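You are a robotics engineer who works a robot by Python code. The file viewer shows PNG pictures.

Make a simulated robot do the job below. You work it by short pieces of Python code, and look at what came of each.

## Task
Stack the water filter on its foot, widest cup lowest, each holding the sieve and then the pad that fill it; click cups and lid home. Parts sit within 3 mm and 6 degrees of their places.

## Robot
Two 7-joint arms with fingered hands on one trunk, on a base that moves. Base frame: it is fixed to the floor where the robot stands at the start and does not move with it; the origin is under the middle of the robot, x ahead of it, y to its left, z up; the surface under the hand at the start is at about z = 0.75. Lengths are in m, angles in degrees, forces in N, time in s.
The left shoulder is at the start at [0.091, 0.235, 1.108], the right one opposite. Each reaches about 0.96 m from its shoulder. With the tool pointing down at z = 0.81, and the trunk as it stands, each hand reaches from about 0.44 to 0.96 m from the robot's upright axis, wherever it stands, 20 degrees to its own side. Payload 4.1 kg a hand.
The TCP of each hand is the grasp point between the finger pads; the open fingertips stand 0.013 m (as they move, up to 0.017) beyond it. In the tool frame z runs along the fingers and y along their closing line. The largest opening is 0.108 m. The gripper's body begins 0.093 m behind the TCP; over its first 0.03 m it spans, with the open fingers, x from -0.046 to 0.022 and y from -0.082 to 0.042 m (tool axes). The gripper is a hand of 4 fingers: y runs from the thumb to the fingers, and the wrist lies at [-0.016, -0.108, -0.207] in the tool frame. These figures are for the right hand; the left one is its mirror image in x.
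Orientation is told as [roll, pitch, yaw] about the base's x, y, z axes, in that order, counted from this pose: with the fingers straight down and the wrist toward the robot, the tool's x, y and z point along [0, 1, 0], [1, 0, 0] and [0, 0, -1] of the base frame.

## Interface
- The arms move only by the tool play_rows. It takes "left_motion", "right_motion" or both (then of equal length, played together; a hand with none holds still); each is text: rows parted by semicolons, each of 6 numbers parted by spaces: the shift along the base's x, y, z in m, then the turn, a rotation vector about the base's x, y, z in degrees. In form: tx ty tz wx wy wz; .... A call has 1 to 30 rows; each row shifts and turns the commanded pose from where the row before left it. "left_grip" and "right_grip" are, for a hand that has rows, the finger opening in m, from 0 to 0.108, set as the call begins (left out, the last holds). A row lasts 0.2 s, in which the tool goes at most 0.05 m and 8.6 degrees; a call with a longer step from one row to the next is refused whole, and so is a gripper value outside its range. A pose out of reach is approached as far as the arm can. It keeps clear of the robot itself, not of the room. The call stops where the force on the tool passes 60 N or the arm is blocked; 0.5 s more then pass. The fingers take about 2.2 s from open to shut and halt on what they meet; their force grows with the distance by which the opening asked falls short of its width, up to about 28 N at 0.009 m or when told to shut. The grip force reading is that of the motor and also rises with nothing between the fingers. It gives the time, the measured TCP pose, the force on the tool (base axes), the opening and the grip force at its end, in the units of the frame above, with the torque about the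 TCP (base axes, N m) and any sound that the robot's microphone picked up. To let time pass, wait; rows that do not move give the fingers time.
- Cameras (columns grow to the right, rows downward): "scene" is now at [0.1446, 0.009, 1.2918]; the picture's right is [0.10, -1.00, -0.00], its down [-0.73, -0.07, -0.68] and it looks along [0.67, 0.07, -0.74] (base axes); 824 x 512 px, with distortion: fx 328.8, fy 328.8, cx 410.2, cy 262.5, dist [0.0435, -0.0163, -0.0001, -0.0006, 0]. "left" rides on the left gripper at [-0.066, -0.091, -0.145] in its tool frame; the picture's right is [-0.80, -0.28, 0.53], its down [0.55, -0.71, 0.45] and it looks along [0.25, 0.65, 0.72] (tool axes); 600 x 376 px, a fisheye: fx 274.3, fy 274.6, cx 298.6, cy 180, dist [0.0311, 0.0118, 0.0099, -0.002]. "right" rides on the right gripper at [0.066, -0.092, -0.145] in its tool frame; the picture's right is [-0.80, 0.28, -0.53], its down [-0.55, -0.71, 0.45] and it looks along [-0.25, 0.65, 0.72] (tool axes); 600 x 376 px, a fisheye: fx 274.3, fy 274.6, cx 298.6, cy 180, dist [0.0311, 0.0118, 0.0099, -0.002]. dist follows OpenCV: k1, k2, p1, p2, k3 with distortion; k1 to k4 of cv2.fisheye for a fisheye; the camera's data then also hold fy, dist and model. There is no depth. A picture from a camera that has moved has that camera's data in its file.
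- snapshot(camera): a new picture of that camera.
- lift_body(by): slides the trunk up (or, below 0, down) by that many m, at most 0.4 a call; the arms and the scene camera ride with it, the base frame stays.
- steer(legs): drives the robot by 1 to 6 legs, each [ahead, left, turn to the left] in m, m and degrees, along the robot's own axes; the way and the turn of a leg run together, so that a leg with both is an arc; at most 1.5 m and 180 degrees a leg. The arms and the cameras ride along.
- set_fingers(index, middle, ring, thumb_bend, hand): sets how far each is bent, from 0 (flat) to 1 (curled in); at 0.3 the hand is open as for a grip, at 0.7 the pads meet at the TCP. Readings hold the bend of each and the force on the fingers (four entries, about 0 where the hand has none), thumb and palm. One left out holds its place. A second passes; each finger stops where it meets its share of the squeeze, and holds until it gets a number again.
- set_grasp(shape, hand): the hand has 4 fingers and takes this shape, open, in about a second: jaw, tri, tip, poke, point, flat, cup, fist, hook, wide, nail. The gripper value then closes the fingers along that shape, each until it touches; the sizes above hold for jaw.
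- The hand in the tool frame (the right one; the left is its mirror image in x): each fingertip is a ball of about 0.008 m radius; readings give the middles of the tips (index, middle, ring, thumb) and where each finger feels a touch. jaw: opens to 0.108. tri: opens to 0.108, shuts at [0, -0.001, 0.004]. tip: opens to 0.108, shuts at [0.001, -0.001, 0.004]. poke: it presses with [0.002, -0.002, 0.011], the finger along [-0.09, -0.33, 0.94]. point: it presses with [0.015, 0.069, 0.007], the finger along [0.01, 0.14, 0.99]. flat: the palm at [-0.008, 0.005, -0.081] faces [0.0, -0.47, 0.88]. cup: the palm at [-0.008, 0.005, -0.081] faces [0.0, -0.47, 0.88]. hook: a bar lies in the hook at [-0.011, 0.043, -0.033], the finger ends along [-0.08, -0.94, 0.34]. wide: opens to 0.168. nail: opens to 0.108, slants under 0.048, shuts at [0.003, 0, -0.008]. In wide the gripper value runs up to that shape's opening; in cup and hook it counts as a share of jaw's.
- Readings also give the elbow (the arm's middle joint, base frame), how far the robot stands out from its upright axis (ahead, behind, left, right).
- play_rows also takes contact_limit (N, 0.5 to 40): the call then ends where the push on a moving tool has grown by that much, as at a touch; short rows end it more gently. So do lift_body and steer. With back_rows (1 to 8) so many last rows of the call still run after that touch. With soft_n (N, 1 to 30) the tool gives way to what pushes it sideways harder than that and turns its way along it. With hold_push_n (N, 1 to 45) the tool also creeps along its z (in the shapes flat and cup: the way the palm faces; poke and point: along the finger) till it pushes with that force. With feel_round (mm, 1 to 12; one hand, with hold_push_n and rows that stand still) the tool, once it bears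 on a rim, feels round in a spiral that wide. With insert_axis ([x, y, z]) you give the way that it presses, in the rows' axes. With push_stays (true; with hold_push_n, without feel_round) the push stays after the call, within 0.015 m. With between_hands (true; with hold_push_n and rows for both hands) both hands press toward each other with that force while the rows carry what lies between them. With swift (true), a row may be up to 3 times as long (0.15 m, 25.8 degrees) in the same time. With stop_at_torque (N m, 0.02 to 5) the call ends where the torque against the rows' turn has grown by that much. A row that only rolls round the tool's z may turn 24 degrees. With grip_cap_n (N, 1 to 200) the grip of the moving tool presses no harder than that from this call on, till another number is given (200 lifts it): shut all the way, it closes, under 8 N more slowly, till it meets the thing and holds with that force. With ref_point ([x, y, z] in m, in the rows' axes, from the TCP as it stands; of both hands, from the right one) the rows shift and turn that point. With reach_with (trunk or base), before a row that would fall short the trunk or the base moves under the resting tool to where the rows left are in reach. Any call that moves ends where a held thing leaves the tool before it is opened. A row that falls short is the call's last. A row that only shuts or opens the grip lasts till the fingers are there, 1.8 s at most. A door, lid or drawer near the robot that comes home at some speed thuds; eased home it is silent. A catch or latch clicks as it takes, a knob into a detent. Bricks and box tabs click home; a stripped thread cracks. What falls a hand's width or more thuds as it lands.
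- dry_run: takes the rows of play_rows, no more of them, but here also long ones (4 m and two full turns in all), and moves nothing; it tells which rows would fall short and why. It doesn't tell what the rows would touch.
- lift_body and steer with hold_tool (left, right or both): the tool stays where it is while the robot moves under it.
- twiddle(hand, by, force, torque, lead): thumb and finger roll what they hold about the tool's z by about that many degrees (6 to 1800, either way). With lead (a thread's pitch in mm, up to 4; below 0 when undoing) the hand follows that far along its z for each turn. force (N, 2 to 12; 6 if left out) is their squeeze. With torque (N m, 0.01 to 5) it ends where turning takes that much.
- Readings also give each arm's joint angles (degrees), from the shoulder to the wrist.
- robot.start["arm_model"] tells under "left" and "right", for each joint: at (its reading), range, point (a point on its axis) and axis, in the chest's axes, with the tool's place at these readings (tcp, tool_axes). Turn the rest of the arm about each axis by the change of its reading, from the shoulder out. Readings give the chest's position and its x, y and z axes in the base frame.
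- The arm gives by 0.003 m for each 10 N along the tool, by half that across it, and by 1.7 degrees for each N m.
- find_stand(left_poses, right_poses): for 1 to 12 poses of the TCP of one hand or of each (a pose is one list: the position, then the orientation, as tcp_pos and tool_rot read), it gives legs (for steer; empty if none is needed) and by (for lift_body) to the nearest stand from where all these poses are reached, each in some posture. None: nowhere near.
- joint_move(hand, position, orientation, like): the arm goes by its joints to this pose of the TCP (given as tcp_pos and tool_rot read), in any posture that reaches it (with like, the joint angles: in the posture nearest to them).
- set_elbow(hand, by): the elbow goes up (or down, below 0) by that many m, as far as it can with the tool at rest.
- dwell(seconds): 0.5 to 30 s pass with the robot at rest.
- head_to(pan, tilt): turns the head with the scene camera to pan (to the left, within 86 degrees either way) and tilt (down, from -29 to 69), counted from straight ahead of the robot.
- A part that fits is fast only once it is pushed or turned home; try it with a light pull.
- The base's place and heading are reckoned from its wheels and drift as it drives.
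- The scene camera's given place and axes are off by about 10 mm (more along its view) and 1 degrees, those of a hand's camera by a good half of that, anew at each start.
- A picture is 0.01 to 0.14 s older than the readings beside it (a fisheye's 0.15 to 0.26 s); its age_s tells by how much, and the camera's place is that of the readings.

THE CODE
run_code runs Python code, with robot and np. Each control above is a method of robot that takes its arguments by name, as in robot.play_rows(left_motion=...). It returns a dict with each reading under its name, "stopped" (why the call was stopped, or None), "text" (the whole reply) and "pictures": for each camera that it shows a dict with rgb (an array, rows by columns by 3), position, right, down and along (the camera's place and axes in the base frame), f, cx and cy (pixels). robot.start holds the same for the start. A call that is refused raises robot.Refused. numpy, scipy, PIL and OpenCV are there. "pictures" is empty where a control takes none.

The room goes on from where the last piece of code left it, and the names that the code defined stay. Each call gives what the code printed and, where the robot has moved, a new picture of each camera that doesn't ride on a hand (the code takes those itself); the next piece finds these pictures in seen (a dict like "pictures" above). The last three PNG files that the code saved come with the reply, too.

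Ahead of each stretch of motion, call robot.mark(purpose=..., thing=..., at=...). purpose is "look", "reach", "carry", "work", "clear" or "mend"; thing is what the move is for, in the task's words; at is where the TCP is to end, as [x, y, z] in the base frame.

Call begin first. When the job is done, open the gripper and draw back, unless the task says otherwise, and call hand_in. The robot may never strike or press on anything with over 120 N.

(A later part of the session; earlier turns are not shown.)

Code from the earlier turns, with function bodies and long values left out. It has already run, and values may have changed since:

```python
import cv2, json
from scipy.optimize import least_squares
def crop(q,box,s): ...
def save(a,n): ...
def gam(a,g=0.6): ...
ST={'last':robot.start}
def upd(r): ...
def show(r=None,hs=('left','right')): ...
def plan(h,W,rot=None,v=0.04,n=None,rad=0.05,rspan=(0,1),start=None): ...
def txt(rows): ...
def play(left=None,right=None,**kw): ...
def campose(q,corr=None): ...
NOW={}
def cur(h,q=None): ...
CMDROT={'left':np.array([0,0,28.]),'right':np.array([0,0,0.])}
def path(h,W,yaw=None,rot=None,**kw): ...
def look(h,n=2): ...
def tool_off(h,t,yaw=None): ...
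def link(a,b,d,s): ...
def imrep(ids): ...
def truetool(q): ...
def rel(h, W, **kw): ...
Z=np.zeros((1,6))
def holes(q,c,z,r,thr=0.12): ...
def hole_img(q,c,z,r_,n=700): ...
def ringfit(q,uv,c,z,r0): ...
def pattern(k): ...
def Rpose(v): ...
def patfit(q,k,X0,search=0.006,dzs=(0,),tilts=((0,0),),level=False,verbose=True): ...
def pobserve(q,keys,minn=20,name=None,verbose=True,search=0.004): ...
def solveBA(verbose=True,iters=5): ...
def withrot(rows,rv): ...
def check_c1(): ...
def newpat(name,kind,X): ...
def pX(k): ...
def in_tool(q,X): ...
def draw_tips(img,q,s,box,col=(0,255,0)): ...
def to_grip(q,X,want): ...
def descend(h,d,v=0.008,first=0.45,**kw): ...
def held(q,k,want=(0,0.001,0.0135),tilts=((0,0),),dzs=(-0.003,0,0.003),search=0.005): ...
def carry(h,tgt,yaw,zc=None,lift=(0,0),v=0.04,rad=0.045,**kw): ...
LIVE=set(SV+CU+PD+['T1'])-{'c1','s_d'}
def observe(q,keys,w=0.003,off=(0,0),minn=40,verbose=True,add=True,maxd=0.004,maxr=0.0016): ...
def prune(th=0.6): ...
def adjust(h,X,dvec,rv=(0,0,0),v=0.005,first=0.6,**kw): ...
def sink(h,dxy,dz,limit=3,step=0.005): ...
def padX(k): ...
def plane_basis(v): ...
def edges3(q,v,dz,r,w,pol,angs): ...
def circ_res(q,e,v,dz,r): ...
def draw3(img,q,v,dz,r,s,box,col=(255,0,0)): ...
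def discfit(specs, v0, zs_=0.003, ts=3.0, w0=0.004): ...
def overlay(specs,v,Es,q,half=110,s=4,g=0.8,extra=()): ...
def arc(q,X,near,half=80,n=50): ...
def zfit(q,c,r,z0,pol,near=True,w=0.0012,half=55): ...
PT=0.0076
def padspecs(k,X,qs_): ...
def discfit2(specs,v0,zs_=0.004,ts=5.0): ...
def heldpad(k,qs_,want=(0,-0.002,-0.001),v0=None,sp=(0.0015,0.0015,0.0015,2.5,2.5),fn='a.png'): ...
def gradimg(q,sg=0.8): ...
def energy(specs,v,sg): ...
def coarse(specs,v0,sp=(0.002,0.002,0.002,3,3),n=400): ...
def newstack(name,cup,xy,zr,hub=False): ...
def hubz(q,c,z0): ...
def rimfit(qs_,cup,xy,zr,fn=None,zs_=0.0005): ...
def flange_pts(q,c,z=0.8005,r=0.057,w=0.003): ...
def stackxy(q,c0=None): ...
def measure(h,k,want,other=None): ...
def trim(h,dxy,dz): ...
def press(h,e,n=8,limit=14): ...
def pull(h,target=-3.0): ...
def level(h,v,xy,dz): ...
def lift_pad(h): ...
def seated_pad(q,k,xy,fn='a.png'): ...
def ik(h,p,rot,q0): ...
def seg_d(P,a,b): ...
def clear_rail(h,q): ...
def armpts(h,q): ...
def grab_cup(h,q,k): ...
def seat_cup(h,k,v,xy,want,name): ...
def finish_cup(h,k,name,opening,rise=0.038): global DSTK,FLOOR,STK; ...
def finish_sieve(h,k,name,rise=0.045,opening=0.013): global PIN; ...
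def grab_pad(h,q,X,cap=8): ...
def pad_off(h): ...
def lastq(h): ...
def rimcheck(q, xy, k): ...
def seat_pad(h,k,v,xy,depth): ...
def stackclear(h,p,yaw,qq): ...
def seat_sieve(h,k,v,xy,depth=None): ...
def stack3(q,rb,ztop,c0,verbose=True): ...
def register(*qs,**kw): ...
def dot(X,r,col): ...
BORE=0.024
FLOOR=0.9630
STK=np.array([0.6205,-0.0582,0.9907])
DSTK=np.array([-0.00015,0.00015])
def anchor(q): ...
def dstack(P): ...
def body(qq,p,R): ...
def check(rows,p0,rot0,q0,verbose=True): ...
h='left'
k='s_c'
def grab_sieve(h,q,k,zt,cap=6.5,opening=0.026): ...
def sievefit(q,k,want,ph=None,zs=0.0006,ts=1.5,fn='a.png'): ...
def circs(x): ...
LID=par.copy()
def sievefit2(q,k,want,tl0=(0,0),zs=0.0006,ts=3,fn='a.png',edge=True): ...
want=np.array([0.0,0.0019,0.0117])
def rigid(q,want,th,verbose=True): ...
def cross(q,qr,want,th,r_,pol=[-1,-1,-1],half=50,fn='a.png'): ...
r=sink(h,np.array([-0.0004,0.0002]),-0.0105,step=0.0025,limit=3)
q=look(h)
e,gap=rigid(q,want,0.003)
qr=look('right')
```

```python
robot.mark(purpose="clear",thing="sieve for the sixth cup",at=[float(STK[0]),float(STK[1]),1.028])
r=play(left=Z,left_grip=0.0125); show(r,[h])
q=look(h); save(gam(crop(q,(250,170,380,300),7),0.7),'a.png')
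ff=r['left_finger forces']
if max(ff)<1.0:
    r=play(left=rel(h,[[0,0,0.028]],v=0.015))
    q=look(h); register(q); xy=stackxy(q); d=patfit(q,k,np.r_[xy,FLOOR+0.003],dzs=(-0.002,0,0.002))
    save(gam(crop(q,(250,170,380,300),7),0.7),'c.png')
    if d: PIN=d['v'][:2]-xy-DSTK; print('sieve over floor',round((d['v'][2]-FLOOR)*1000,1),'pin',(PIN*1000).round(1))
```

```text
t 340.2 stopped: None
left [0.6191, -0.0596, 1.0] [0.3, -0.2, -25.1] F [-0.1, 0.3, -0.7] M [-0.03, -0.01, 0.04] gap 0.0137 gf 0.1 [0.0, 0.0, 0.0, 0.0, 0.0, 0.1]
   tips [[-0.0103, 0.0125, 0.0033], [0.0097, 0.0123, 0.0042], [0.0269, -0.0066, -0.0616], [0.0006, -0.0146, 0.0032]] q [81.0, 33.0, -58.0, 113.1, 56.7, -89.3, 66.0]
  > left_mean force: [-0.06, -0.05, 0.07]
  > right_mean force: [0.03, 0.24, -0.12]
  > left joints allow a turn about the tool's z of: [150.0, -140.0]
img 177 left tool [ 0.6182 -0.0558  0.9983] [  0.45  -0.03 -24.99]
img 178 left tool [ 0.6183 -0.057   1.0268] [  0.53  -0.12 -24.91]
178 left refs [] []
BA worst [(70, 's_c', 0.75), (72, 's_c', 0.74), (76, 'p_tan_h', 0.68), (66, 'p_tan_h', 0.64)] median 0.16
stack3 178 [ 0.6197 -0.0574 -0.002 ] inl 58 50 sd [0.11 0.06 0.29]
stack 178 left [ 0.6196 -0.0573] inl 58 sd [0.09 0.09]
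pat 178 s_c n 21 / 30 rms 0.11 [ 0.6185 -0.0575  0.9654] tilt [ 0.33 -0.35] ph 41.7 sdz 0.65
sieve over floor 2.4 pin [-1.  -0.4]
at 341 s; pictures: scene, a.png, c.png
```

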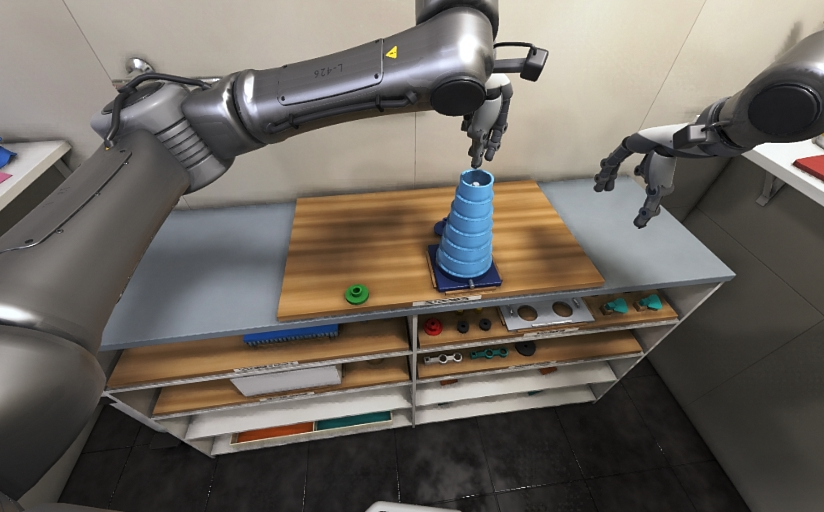

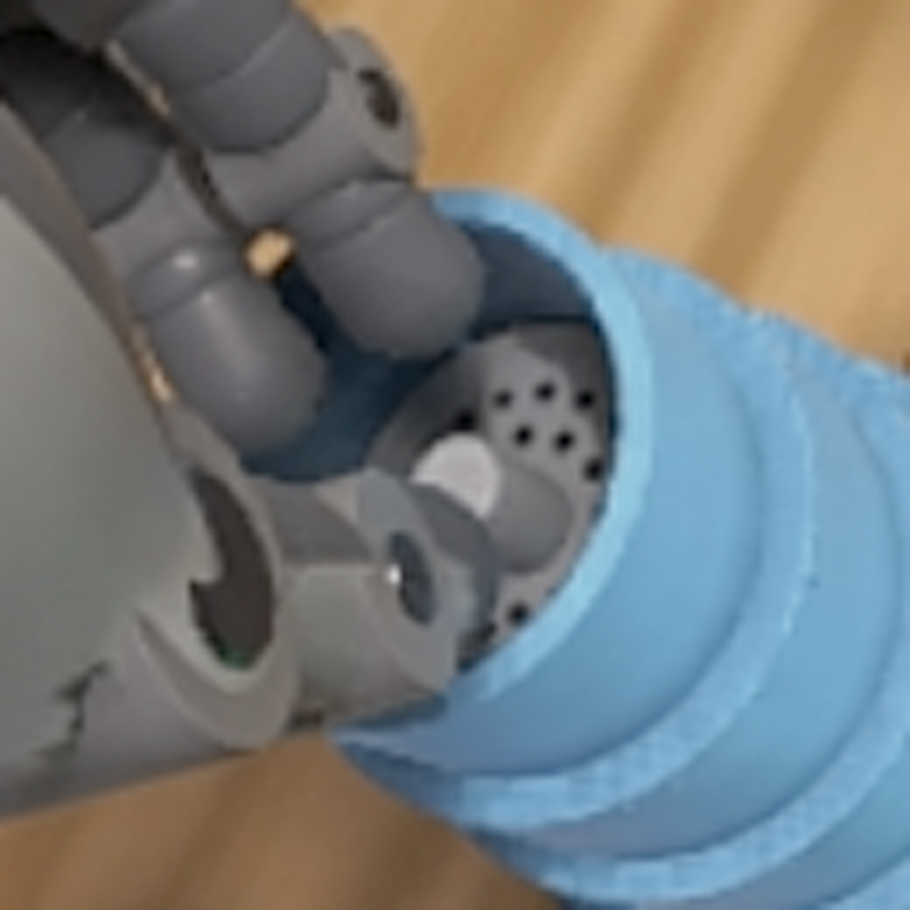

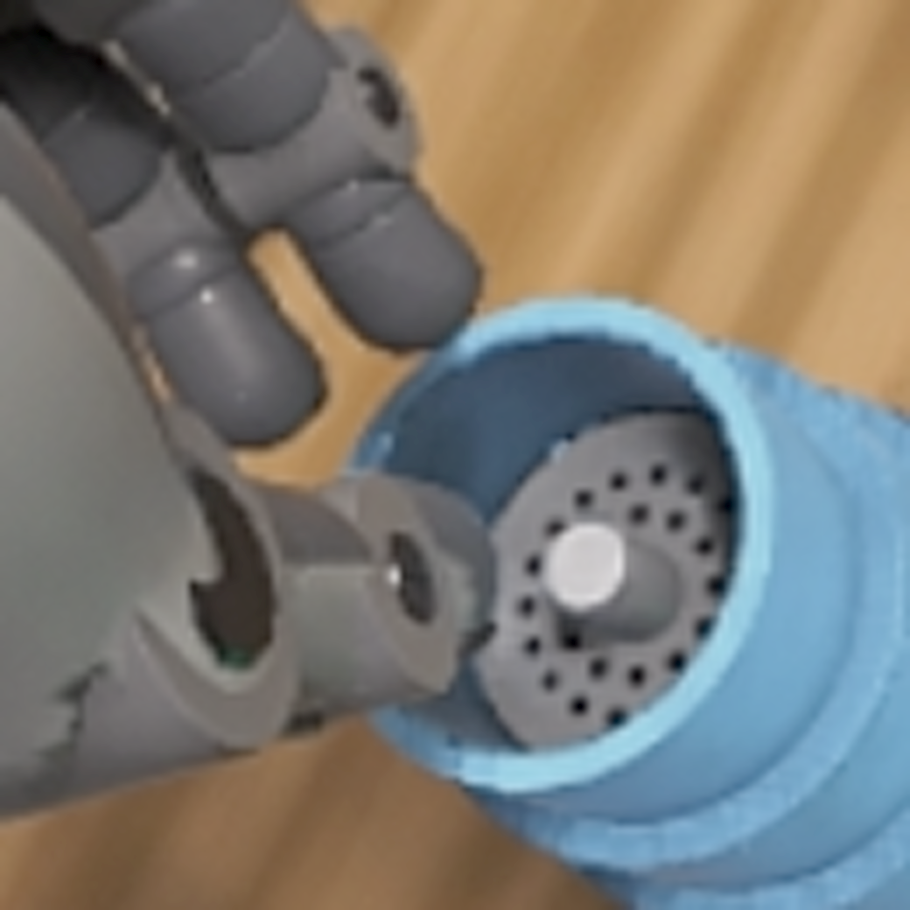

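```python
k='p_green'; h='left'
tgt=np.r_[padX(k)[:2]-tool_off(h,(-0.0005,-0.001,0),-25)[:2],0.806]
cur(h); p0=NOW[h][0].copy(); q0=np.array(ST['last']['left_joint angles'])
W=[[0.585,0.07,1.03],[tgt[0],tgt[1],0.87],tgt]
rows=plan(h,W,[0,0,-25],start=(p0,CMDROT[h]),v=0.042,rad=0.05)
print(check(np.vstack([rows,[[0,0,-0.03,0,0,0]]]),p0,CMDROT[h],q0,False))
t_=robot.dry_run(left_motion=txt(np.vstack([rows,[[0,0,-0.03,0,0,0]]])))['text']; print(t_)
if 'every row is in reach' in t_:
    robot.mark(purpose="reach",thing="green pad",at=[float(tgt[0]),float(tgt[1]),0.777])
    upd(robot.set_grasp(shape='nail',hand=h)); cur(h)
    rows=path(h,W,yaw=-25,v=0.042,rad=0.05); print(len(rows))
    r=play(left=rows,left_grip=0.028); show(r,[h])
    q=look(h); register(q)
    v=heldpad(k,[q],v0=np.r_[padX(k),0,0],sp=(0.0007,0.0007,0.0005,0.3,0.3)); print(padX(k))
    save(gam(q['rgb'],0.7),'b.png')
```

```text
({'fing-stack': 20}, array([ 38.93904572,  57.39562051, -59.85612856, 135.64269732,
        29.89714096, -72.30888816,  59.04534278]))
every row is in reach
left fingertips at the last pose, as now bent (base frame): [[0.533, 0.135, 0.772], [0.542, 0.153, 0.772], [0.53, 0.177, 0.837], [0.511, 0.156, 0.773]]
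12
t 345.6 stopped: None
left [0.5263, 0.1512, 0.808] [0.3, -0.2, -25.1] F [-0.5, 0.4, -0.1] M [-0.02, 0.03, -0.02] gap 0.0281 gf 0.1 [0.0, 0.0, 0.0, 0.1, 0.0, 0.1]
   tips [[-0.0018, 0.0208, -0.0077], [0.0087, -0.0043, -0.0503], [0.0264, -0.0071, -0.0601], [-0.0001, -0.0215, -0.0101]] q [42.8, 58.7, -58.6, 138.1, 33.9, -75.1, 60.2]
  > left joints allow a turn about the tool's z of: [240.0, -90.0]
img 179 left tool [0.526  0.1506 0.8065] [  0.34  -0.15 -24.95]
179 left refs ['p_green', 'p_green_h'] []
BA worst [(70, 's_c', 0.75), (72, 's_c', 0.74), (76, 'p_tan_h', 0.68), (66, 'p_tan_h', 0.64)] median 0.16
disc [0.5212 0.1513 0.7797] tilt [0.72 0.6 ] sd [0.16 0.04 0.27] [0.29 0.23] inl [(73, 90), (36, 36), (26, 36)]
   in tool [-2.1 -3.  26.1]
[0.52157594 0.15144269 0.77910028]
at 346 s; pictures: scene, a.png, b.png
```

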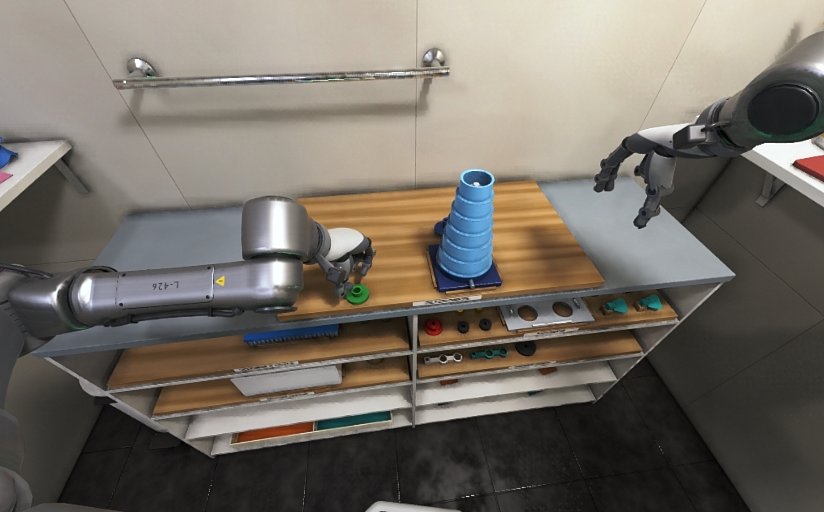

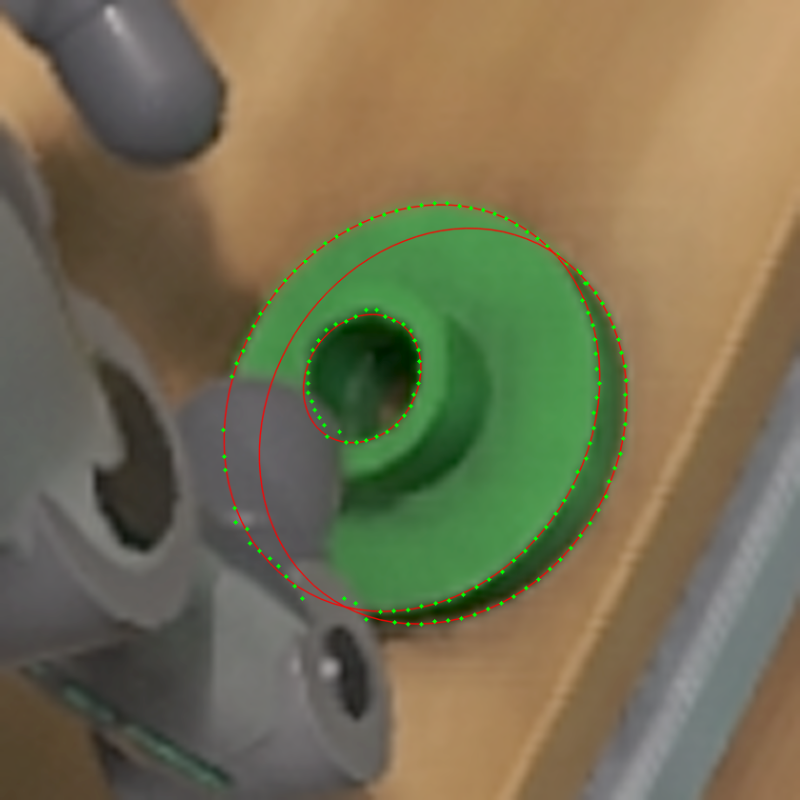

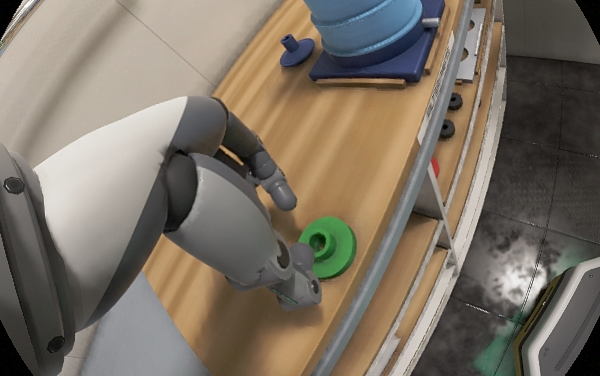

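```python
X=(v[:3]+padX(k))/2
ok=grab_pad(h,q,X); print(ok); LIVE.discard(k)
if ok:
    robot.mark(purpose="carry",thing="green pad",at=[float(STK[0]),float(STK[1]),float(STK[2]-0.003)])
    ok=lift_pad(h); print(ok); cur(h); w=pad_off(h); print(w)
q=look(h); register(q); v=heldpad(k,[q],want=pad_off(h))
```

```text
descend [ -2.3  -0.4 -28.4]
t 347.6 stopped: None
left [0.5229, 0.1501, 0.7788] [0.3, -0.2, -25.1] F [-0.3, -0.5, 0.1] M [0.01, -0.01, 0.0] gap 0.0281 gf 0.0 [0.0, 0.0, 0.0, 0.0, 0.1, 0.0]
   tips [[-0.0018, 0.0208, -0.0077], [0.0087, -0.0043, -0.0503], [0.0264, -0.0071, -0.0601], [-0.0001, -0.0215, -0.0101]] q [39.7, 57.4, -60.2, 136.5, 29.5, -73.3, 59.7]
  > left joints allow a turn about the tool's z of: [240.0, -50.0]
t 348.8 stopped: None
left [0.523, 0.1492, 0.7797] [0.5, -0.4, -24.9] F [-0.7, -0.3, 3.6] M [-0.07, -0.08, -0.01] gap 0.0282 gf 0.0 [3.9, 0.0, 0.1, 0.1, 0.1, 0.1]
   tips [[-0.0008, 0.0212, -0.0077], [0.0087, -0.0043, -0.0503], [0.0264, -0.0071, -0.0601], [-0.0001, -0.0215, -0.0101]] q [39.4, 57.3, -60.3, 136.4, 29.1, -73.2, 59.7]
  > left_mean force: [0.05, -0.09, 2.73]
  > left_touch: [[-0.0049, 0.0178, 0.0017], -, -, -]
  > right_mean force: [0.03, -0.01, -0.29]
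  > left joints allow a turn about the tool's z of: [240.0, -50.0]
t 350.7 stopped: None
left [0.5227, 0.1491, 0.7794] [0.4, -0.2, -25.0] F [-0.1, 0.8, 1.9] M [0.0, -0.01, -0.02] gap 0.0166 gf 7.9 [8.1, 0.1, 0.0, 0.1, 7.4, 0.0]
   tips [[-0.0017, 0.0148, -0.008], [0.0091, -0.004, -0.06], [0.0277, -0.0055, -0.0686], [-0.0007, -0.0183, -0.009]] q [39.5, 57.3, -60.3, 136.4, 29.3, -73.3, 59.7]
  > left_mean force: [-0.27, 0.23, 2.9]
  > left_touch: [[-0.0018, 0.0085, -0.007], -, -, [-0.0003, -0.0118, -0.0085]]
  > right_mean force: [-0.15, 0.01, 0.02]
  > left joints allow a turn about the tool's z of: [240.0, -50.0]
t 352.2 stopped: None
left [0.5228, 0.1506, 0.778] [0.5, -0.4, -25.1] F [-0.3, 0.7, 8.9] M [-0.04, 0.02, 0.01] gap 0.0175 gf 7.9 [11.4, 0.0, 0.0, 0.0, 11.1, 0.0]
   tips [[-0.0017, 0.0148, -0.008], [0.0088, -0.0028, -0.0631], [0.0268, -0.0047, -0.0719], [-0.0007, -0.0183, -0.009]] q [39.3, 57.2, -60.2, 136.2, 29.1, -73.0, 59.6]
  > left_mean force: [-0.14, 0.07, 7.37]
  > left_touch: [[-0.0037, 0.0092, -0.0045], -, -, [-0.0015, -0.0117, -0.0065]]
  > right_mean force: [-0.04, -0.3, -0.08]
  > left joints allow a turn about the tool's z of: [240.0, -50.0]
True
t 353.4 stopped: None
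left [0.5236, 0.1512, 0.8062] [0.4, -0.2, -25.0] F [-0.1, 1.1, -0.7] M [0.02, 0.0, -0.02] gap 0.0159 gf 3.7 [3.4, 0.1, 0.0, 0.0, 3.3, 0.1]
   tips [[-0.0017, 0.0151, -0.0068], [0.0092, -0.0026, -0.0597], [0.0277, -0.0061, -0.0675], [-0.0007, -0.0183, -0.009]] q [42.0, 58.6, -58.2, 138.7, 33.4, -75.5, 60.2]
  > left_touch: [[-0.0004, 0.0089, -0.0073], -, -, [0.0003, -0.0112, -0.0073]]
  > left joints allow a turn about the tool's z of: [240.0, -90.0]
True
[-0.0012 -0.0016 -0.001 ]
img 180 left tool [0.5209 0.1526 0.8047] [  0.35  -0.12 -24.95]
180 left refs [] []
BA worst [(70, 's_c', 0.75), (72, 's_c', 0.74), (76, 'p_tan_h', 0.68), (66, 'p_tan_h', 0.64)] median 0.16
disc [0.5226 0.1532 0.8028] tilt [0.58 2.28] sd [0.29 0.07 0.4 ] [0.31 0.37] inl [(58, 90), (22, 36), (21, 36)]
   in tool [1.2 1.3 1.9]
at 353 s; pictures: scene, a.png
```

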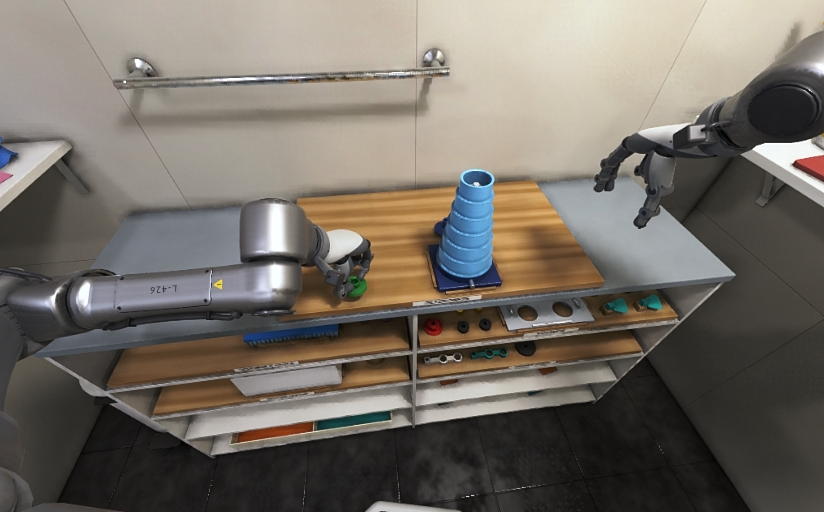

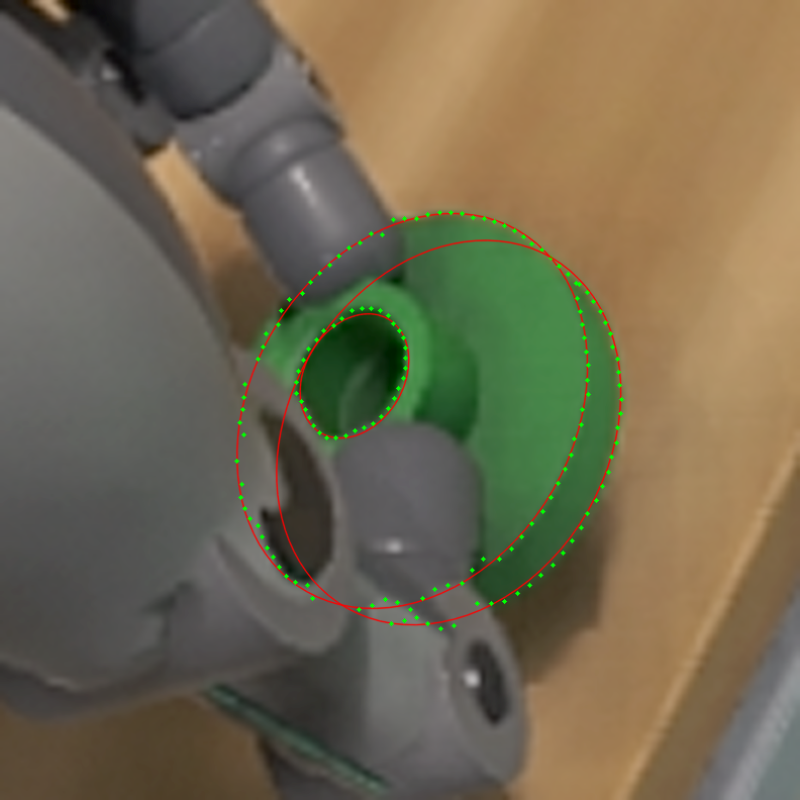

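```python
def padfit(q,k,want,zs=0.0005,fn='a.png'):
    R,p=truetool(q); v0=np.r_[p+R@np.array(want),0,0]; specs=padspecs(k,v0,[q]); q['_pose']=campose(q)
    v=coarse(specs,v0,(0.0007,0.0007,0.0001,2,2)); v[2]=v0[2]; v,Es=discfit2(specs,v,zs_=zs*0.3); print('   in tool',(R.T@(v[:3]-p)*1000).round(1))
    save(cv2.resize(overlay(specs,v,Es,q,60,7,0.7),(840,840)),fn); return v
w=np.array([-0.0004,-0.0008,-0.0013]); v=padfit(q,k,w,fn='c.png')
tgt=np.r_[STK[:2]+PIN*0.4,STK[2]+0.019]-tool_off(h,(w[0],w[1],0),-25)
cur(h); p=NOW[h][0]; zc=tgt[2]+0.016
rows=path(h,[[p[0]+0.006,p[1]-0.01,0.88],[0.575,0.065,zc],[tgt[0],tgt[1],zc],tgt],yaw=-25,v=0.034,rad=0.04); print(len(rows))
r=play(left=rows); show(r,[h])
q=look(h); register(q); v=padfit(q,k,w); w2=in_tool(q,v[:3]); e,gap=rigid(q,w2,PT)
```

```text
disc [0.521  0.1532 0.8052] tilt [1.69 2.17] sd [0.24 0.06 0.34] [0.37 0.29] inl [(58, 90), (29, 36), (25, 36)]
   in tool [ 0.6 -0.1 -0.4]
14
t 357.3 stopped: None
left [0.6239, -0.0598, 1.011] [0.4, -0.2, -25.0] F [0.2, 0.1, 0.2] M [-0.01, -0.02, -0.03] gap 0.0166 gf 3.7 [3.1, 0.1, 0.0, 0.0, 3.1, 0.0]
   tips [[-0.0035, 0.0143, -0.0078], [0.0097, -0.0025, -0.0597], [0.0272, -0.0044, -0.0668], [-0.0007, -0.0183, -0.009]] q [81.3, 32.2, -56.4, 111.8, 57.2, -90.5, 64.7]
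  > left_touch: [[-0.0016, 0.009, -0.0077], -, -, [0.0016, -0.0109, -0.0083]]
  > left joints allow a turn about the tool's z of: [150.0, -140.0]
img 181 left tool [ 0.622  -0.0584  1.0107] [  0.46  -0.11 -24.99]
181 left refs [] []
BA worst [(70, 's_c', 0.75), (72, 's_c', 0.74), (76, 'p_tan_h', 0.68), (66, 'p_tan_h', 0.64)] median 0.16
stack3 181 [ 6.199e-01 -5.740e-02 -1.000e-04] inl 59 42 sd [0.1  0.06 0.23]
disc [ 0.6217 -0.0578  1.0116] tilt [0.66 1.46] sd [0.14 0.06 0.17] [0.4  0.28] inl [(50, 90), (28, 36), (25, 36)]
   in tool [ 0.5 -0.5 -1.2]
stack3 181 [ 6.199e-01 -5.740e-02 -4.000e-04] inl 59 42 sd [0.1  0.06 0.24]
off [ 2.  -0.5] gap 13.4
at 357 s; pictures: scene, c.png, a.png
```

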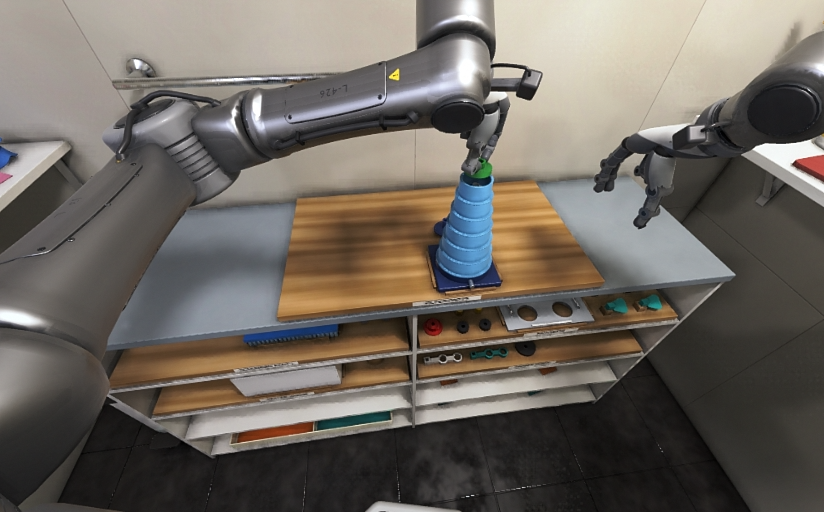

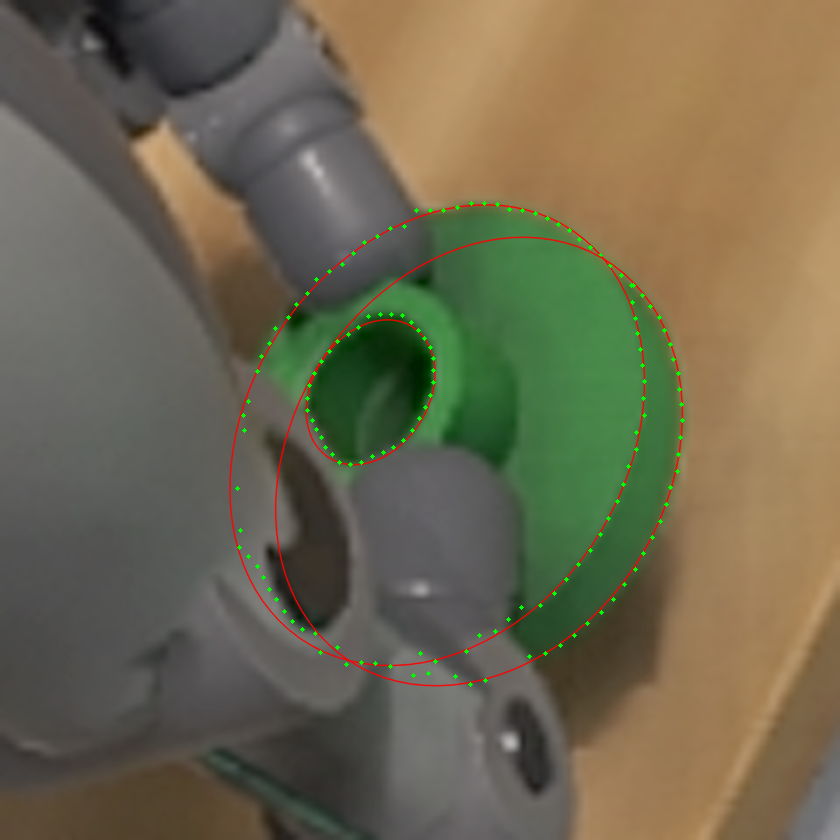

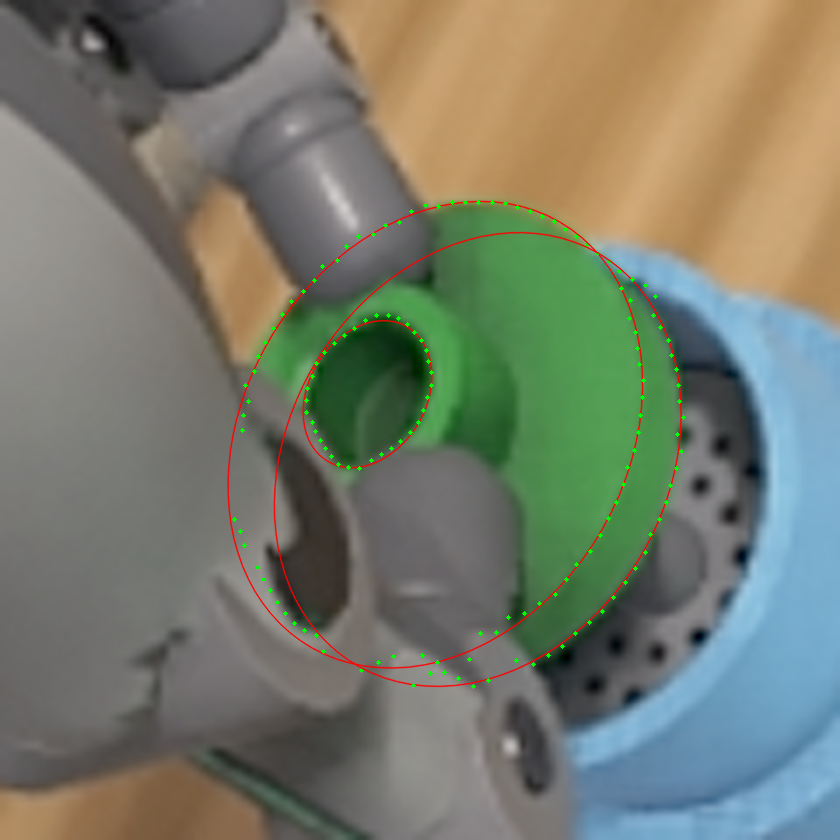

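```python
e=e+PIN*0.3; dz=-(gap-0.003)
r=play(left=rel(h,[[e[0],e[1],dz*0.5],[e[0],e[1],dz]],v=0.004,rad=0.002))
q=look(h); register(q); e,gap=rigid(q,w2,PT)
qr=look('right'); off,g2=cross(q,qr,w2,PT,0.023,pol=[0,-1,0],half=60,fn='b.png')
save(gam(crop(q,(250,170,380,300),7),0.7),'a.png')
```

```text
img 182 left tool [ 0.6188 -0.0584  0.9987] [  0.46  -0.13 -25.02]
182 left refs [] []
BA worst [(70, 's_c', 0.75), (72, 's_c', 0.74), (76, 'p_tan_h', 0.68), (66, 'p_tan_h', 0.64)] median 0.16
stack3 182 [ 0.6196 -0.0581 -0.0016] inl 58 38 sd [0.1  0.06 0.21]
stack3 182 [ 0.6196 -0.0581 -0.0007] inl 58 38 sd [0.1  0.06 0.21]
off [-1.   0.2] gap 2.9
img 183 right tool [ 0.5982 -0.2885  0.9711] [ 0.1  -0.54 12.34]
slide along ray [ 0.4 -0.3] off [-0.9  0.4] gap 2.7 inl 32 31
at 359 s; pictures: scene, b.png, a.png
```

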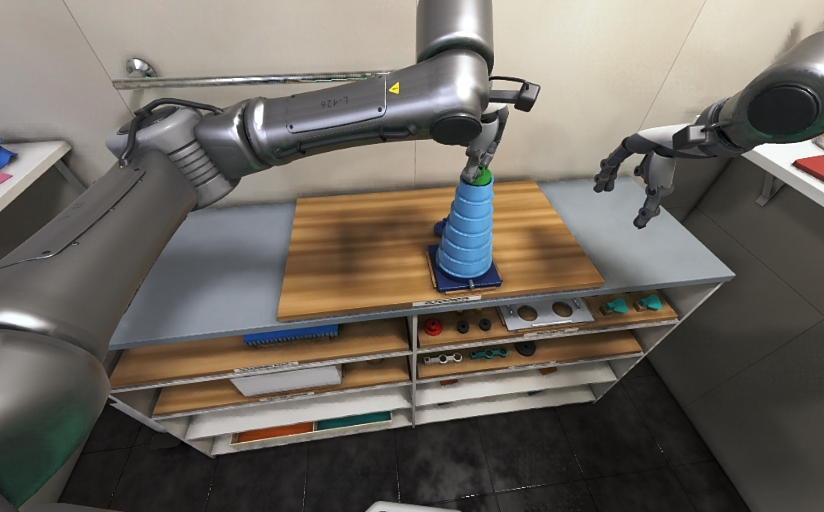

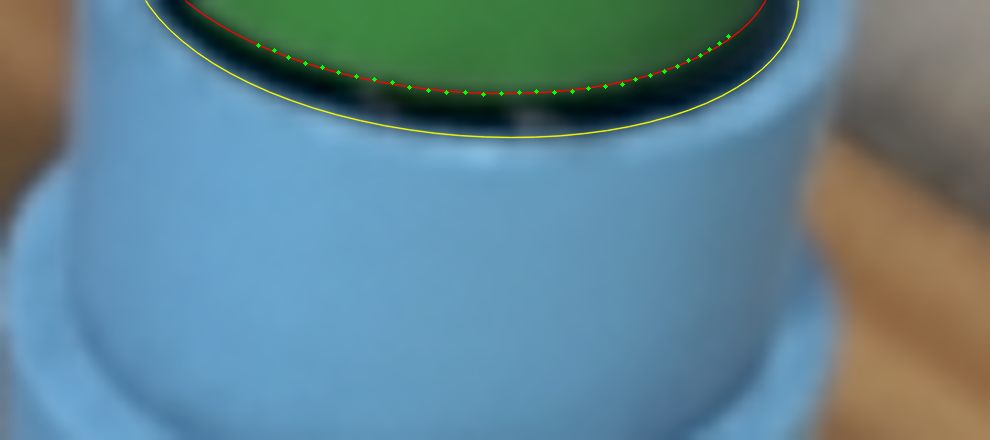

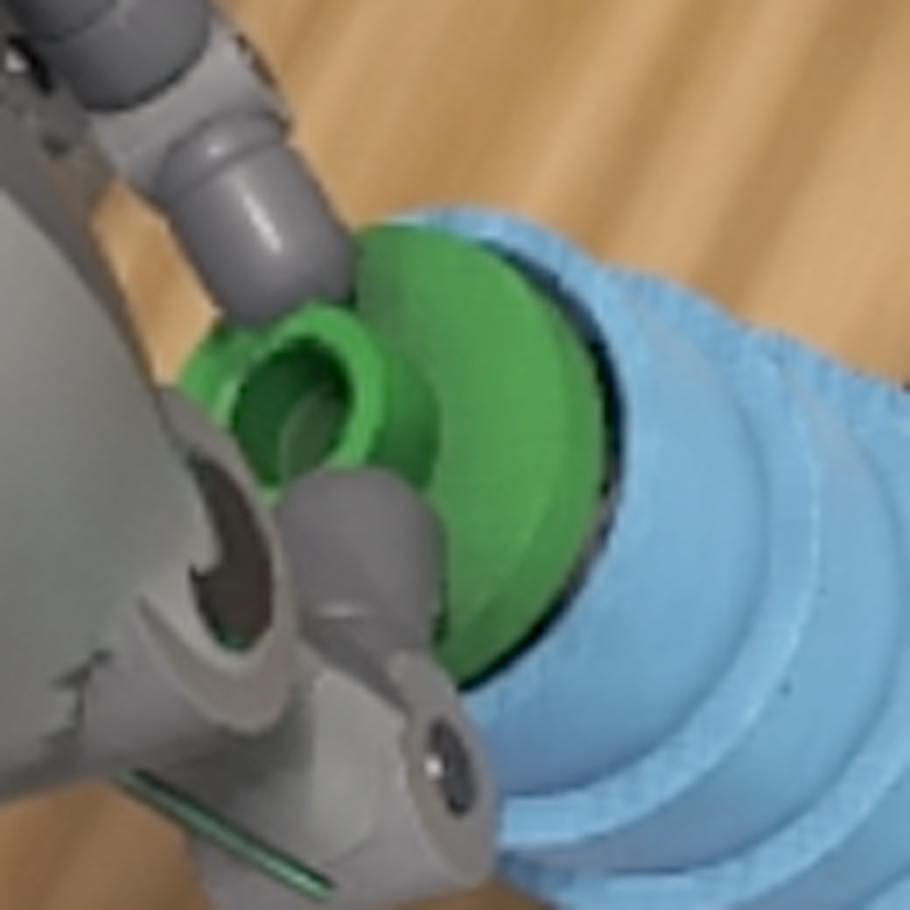

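```python
r=sink(h,np.array([0.0006,-0.0004]),-0.0100,limit=2.5,step=0.003); show(r,[h])
q=look(h); register(q); e,gap=rigid(q,w2,PT); save(gam(crop(q,(250,170,380,300),7),0.7),'a.png')
qr=look('right'); save(gam(crop(qr,(70,0,160,40),11),0.8),'b.png')
```

```text
t 359.8 stopped: None
left [0.6204, -0.0596, 0.9911] [0.4, -0.2, -25.0] F [0.1, 0.2, -0.7] M [-0.02, -0.02, -0.03] gap 0.0166 gf 3.5 [3.1, 0.0, 0.0, 0.0, 3.1, 0.0]
   tips [[-0.0035, 0.0143, -0.0078], [0.0097, -0.0025, -0.0597], [0.0272, -0.0044, -0.0668], [-0.0007, -0.0183, -0.009]] q [79.4, 31.9, -57.6, 112.8, 55.0, -89.8, 65.4]
  > left_touch: [[-0.0005, 0.0091, -0.0076], -, -, [0.0007, -0.0114, -0.0088]]
  > left joints allow a turn about the tool's z of: [150.0, -140.0]
img 184 left tool [ 0.6188 -0.0582  0.9901] [  0.4   -0.09 -25.09]
184 left refs [] []
BA worst [(70, 's_c', 0.75), (72, 's_c', 0.74), (76, 'p_tan_h', 0.68), (66, 'p_tan_h', 0.64)] median 0.16
stack3 184 [ 6.193e-01 -5.710e-02 -5.000e-04] inl 58 37 sd [0.09 0.05 0.19]
stack3 184 [ 6.193e-01 -5.710e-02 -5.000e-04] inl 58 37 sd [0.09 0.05 0.19]
off [-0.6 -0.6] gap -6.8
img 185 right tool [ 0.5983 -0.2886  0.9711] [ 0.1  -0.54 12.34]
at 360 s; pictures: scene, a.png, b.png
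```

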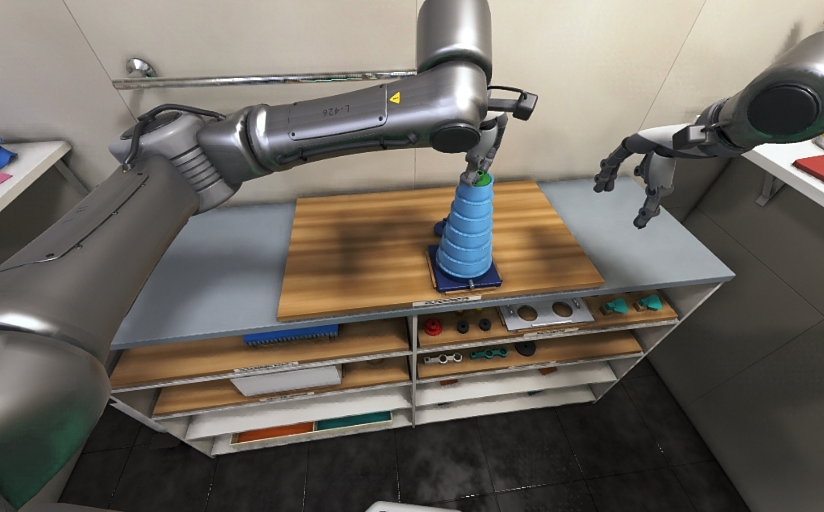

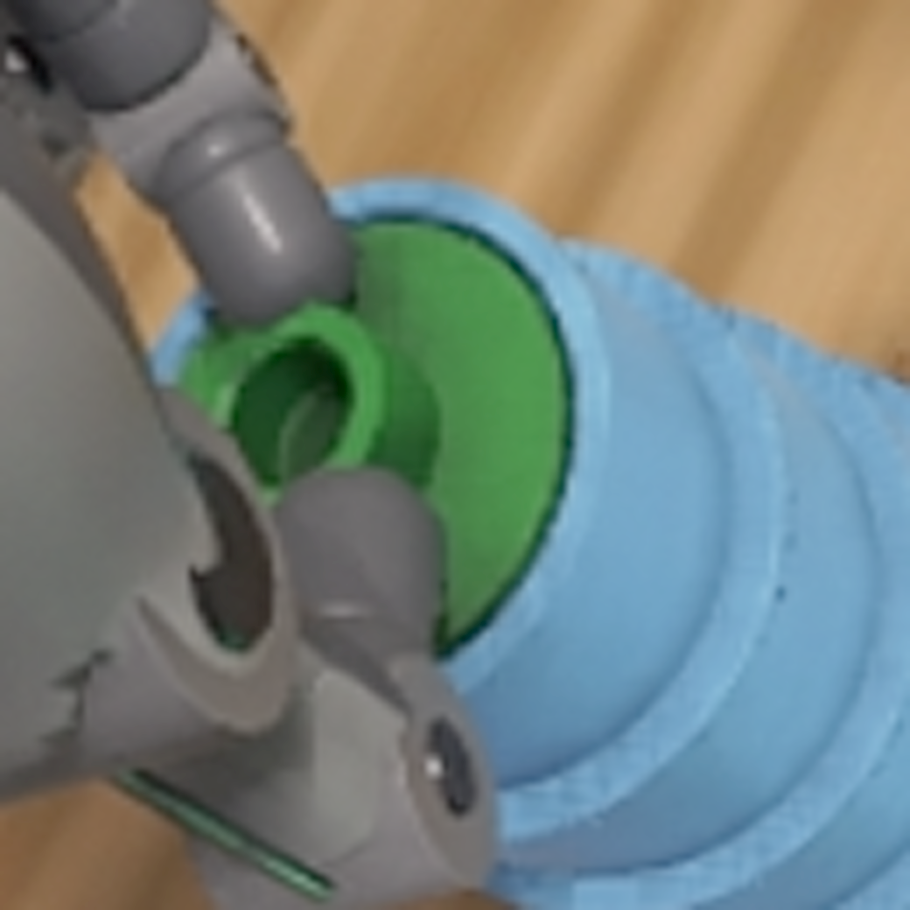

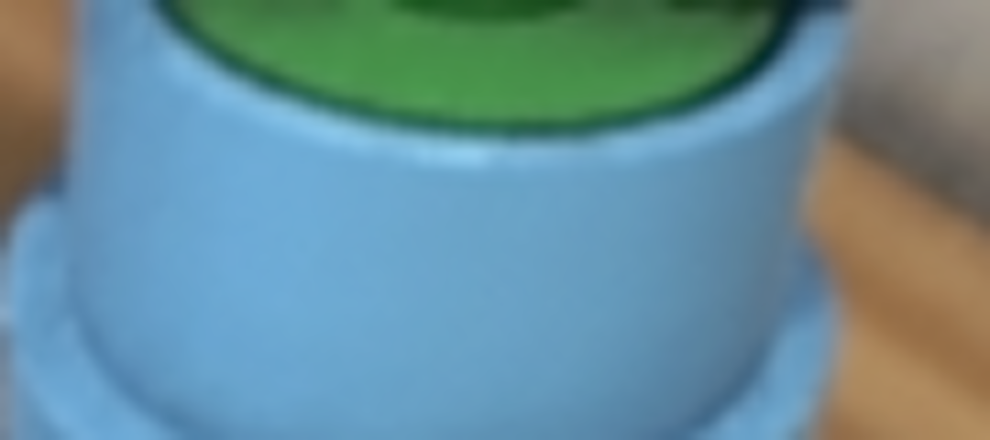

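```python
robot.mark(purpose="clear",thing="green pad",at=[float(STK[0]),float(STK[1]),1.025])
r=play(left=Z,left_grip=0.023); show(r,[h])
q=look(h); save(gam(crop(q,(250,170,380,300),7),0.7),'a.png')
```

```text
t 361.1 stopped: None
left [0.62, -0.0598, 0.9906] [0.4, -0.2, -25.0] F [0.5, -1.0, 1.0] M [0.0, 0.0, 0.01] gap 0.0222 gf 0.1 [0.0, 0.0, 0.1, 0.0, 0.0, 0.1]
   tips [[-0.0024, 0.0191, -0.0073], [0.0085, -0.0042, -0.0527], [0.0272, -0.0074, -0.0613], [-0.0001, -0.0192, -0.01]] q [79.4, 32.0, -57.6, 112.8, 55.0, -89.8, 65.4]
  > left_mean force: [0.09, -0.1, 0.0]
  > right_mean force: [-0.02, 0.07, -0.07]
  > left joints allow a turn about the tool's z of: [150.0, -140.0]
img 186 left tool [ 0.6188 -0.0577  0.9902] [  0.41  -0.09 -25.07]
at 361 s; pictures: scene, a.png
```

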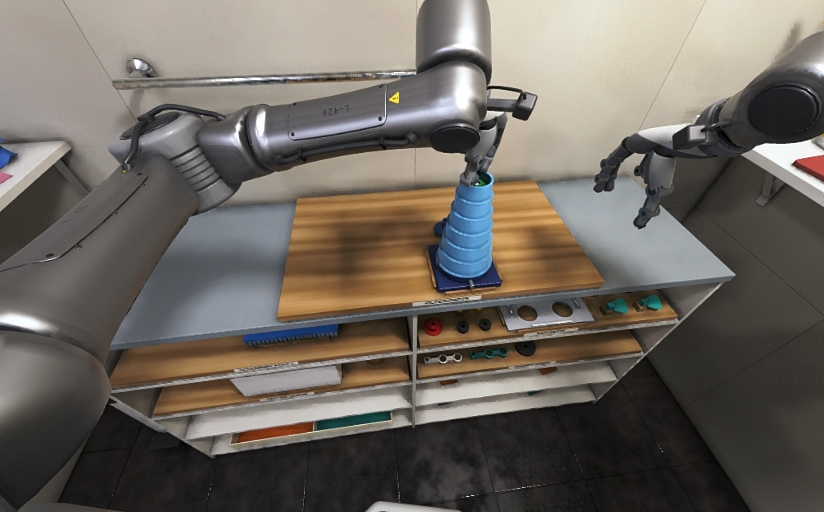

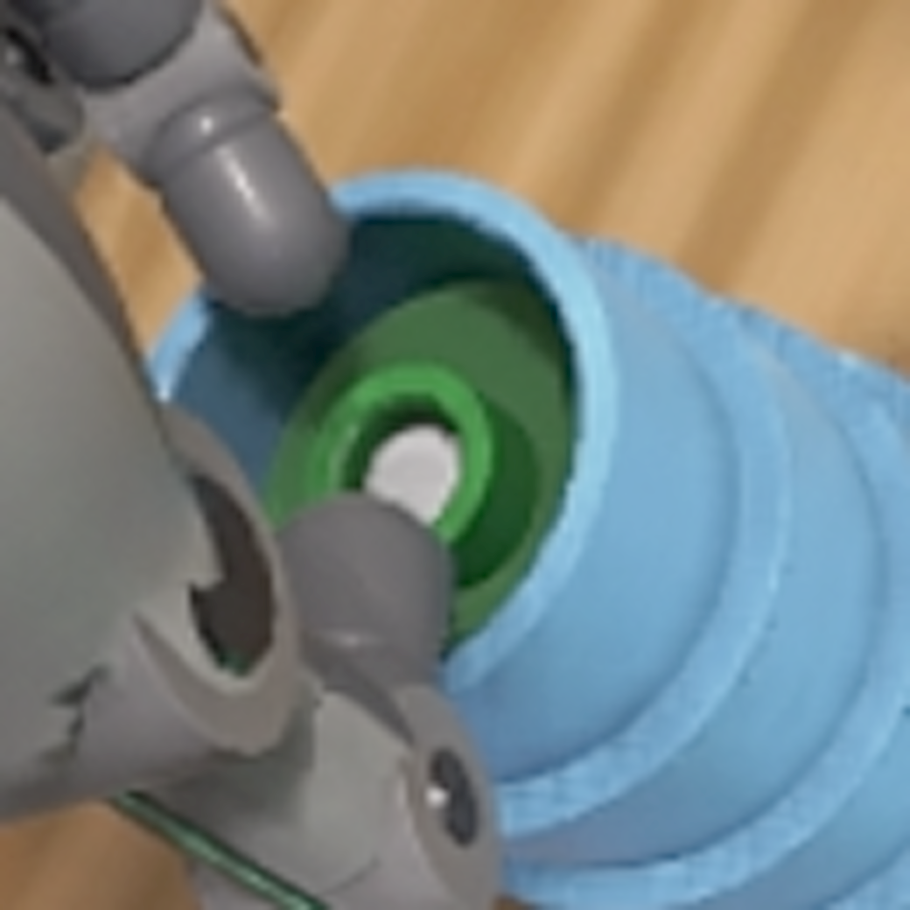

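```python
r=play(left=rel(h,[[0,0,0.036]],v=0.015))
q=look(h); register(q); xy=stackxy(q); vv=seated_pad(q,k,xy+DSTK,'c.png')
p0=NOW[h][0].copy(); q0=np.array(ST['last']['left_joint angles'])
for yaw in (-55,-62,-70,-78):
    W=[[0.64,0.06,1.03],[0.70,0.04,0.865],[LID[0],LID[1],0.832]]
    rows=plan(h,W,[0,0,yaw],start=(p0,CMDROT[h]),v=0.035,rad=0.04,rspan=(0.1,0.85))
    print(yaw,len(rows),check(np.vstack([rows,[[0,0,-0.018,0,0,0]]*2]),p0,CMDROT[h],q0,False))
```

```text
img 187 left tool [ 0.6201 -0.0597  1.0247] [  0.51  -0.06 -25.02]
187 left refs [] []
BA worst [(70, 's_c', 0.75), (72, 's_c', 0.74), (76, 'p_tan_h', 0.68), (66, 'p_tan_h', 0.64)] median 0.16
stack3 187 [ 0.62   -0.0579  0.0015] inl 59 42 sd [0.12 0.06 0.3 ]
stack 187 left [ 0.62   -0.0577] inl 59 sd [0.09 0.09]
disc [ 0.6224 -0.0583  0.9685] tilt [-2.11  0.09] sd [1.02 0.18 1.64] [0.47 0.53] inl [(41, 50), (22, 36), (24, 36)]
pad above its seat: scan -1.0 fit -5.1 mm, offset [ 2.5 -0.7]
-55 13 ({'arm-stack': 26, 'link-stack': 42, 'cam-stack': 25, 'fing-stack': 18}, array([ 65.52189883,  28.4296496 , -59.53518395,  82.13543359,
        65.47530782, -57.62824507,   7.21578378]))
-62 13 ({'arm-stack': 31, 'arm-rail': 61, 'link-stack': 44, 'cam-stack': 39, 'fing-stack': 18}, array([ 66.0253852 ,  27.76341473, -57.91136294,  79.37277007,
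        71.75745898, -58.39188171,  -3.8723603 ]))
-70 13 ({'arm-stack': 38, 'arm-rail': 49, 'link-stack': 47, 'cam-stack': 54, 'fing-stack': 18}, array([ 66.73729788,  26.5070545 , -55.82149632,  75.410021  ,
        78.43873041, -60.66482933, -16.53033325]))
-78 13 ({'arm-stack': 48, 'arm-rail': 38, 'link-stack': 49, 'link-rail': 66, 'cam-stack': 68, 'fing-stack': 18}, array([ 67.69118332,  24.76420452, -53.66860113,  70.56859285,
        84.207251  , -64.19210986, -28.81342713]))
at 362 s; pictures: scene, c.png
```

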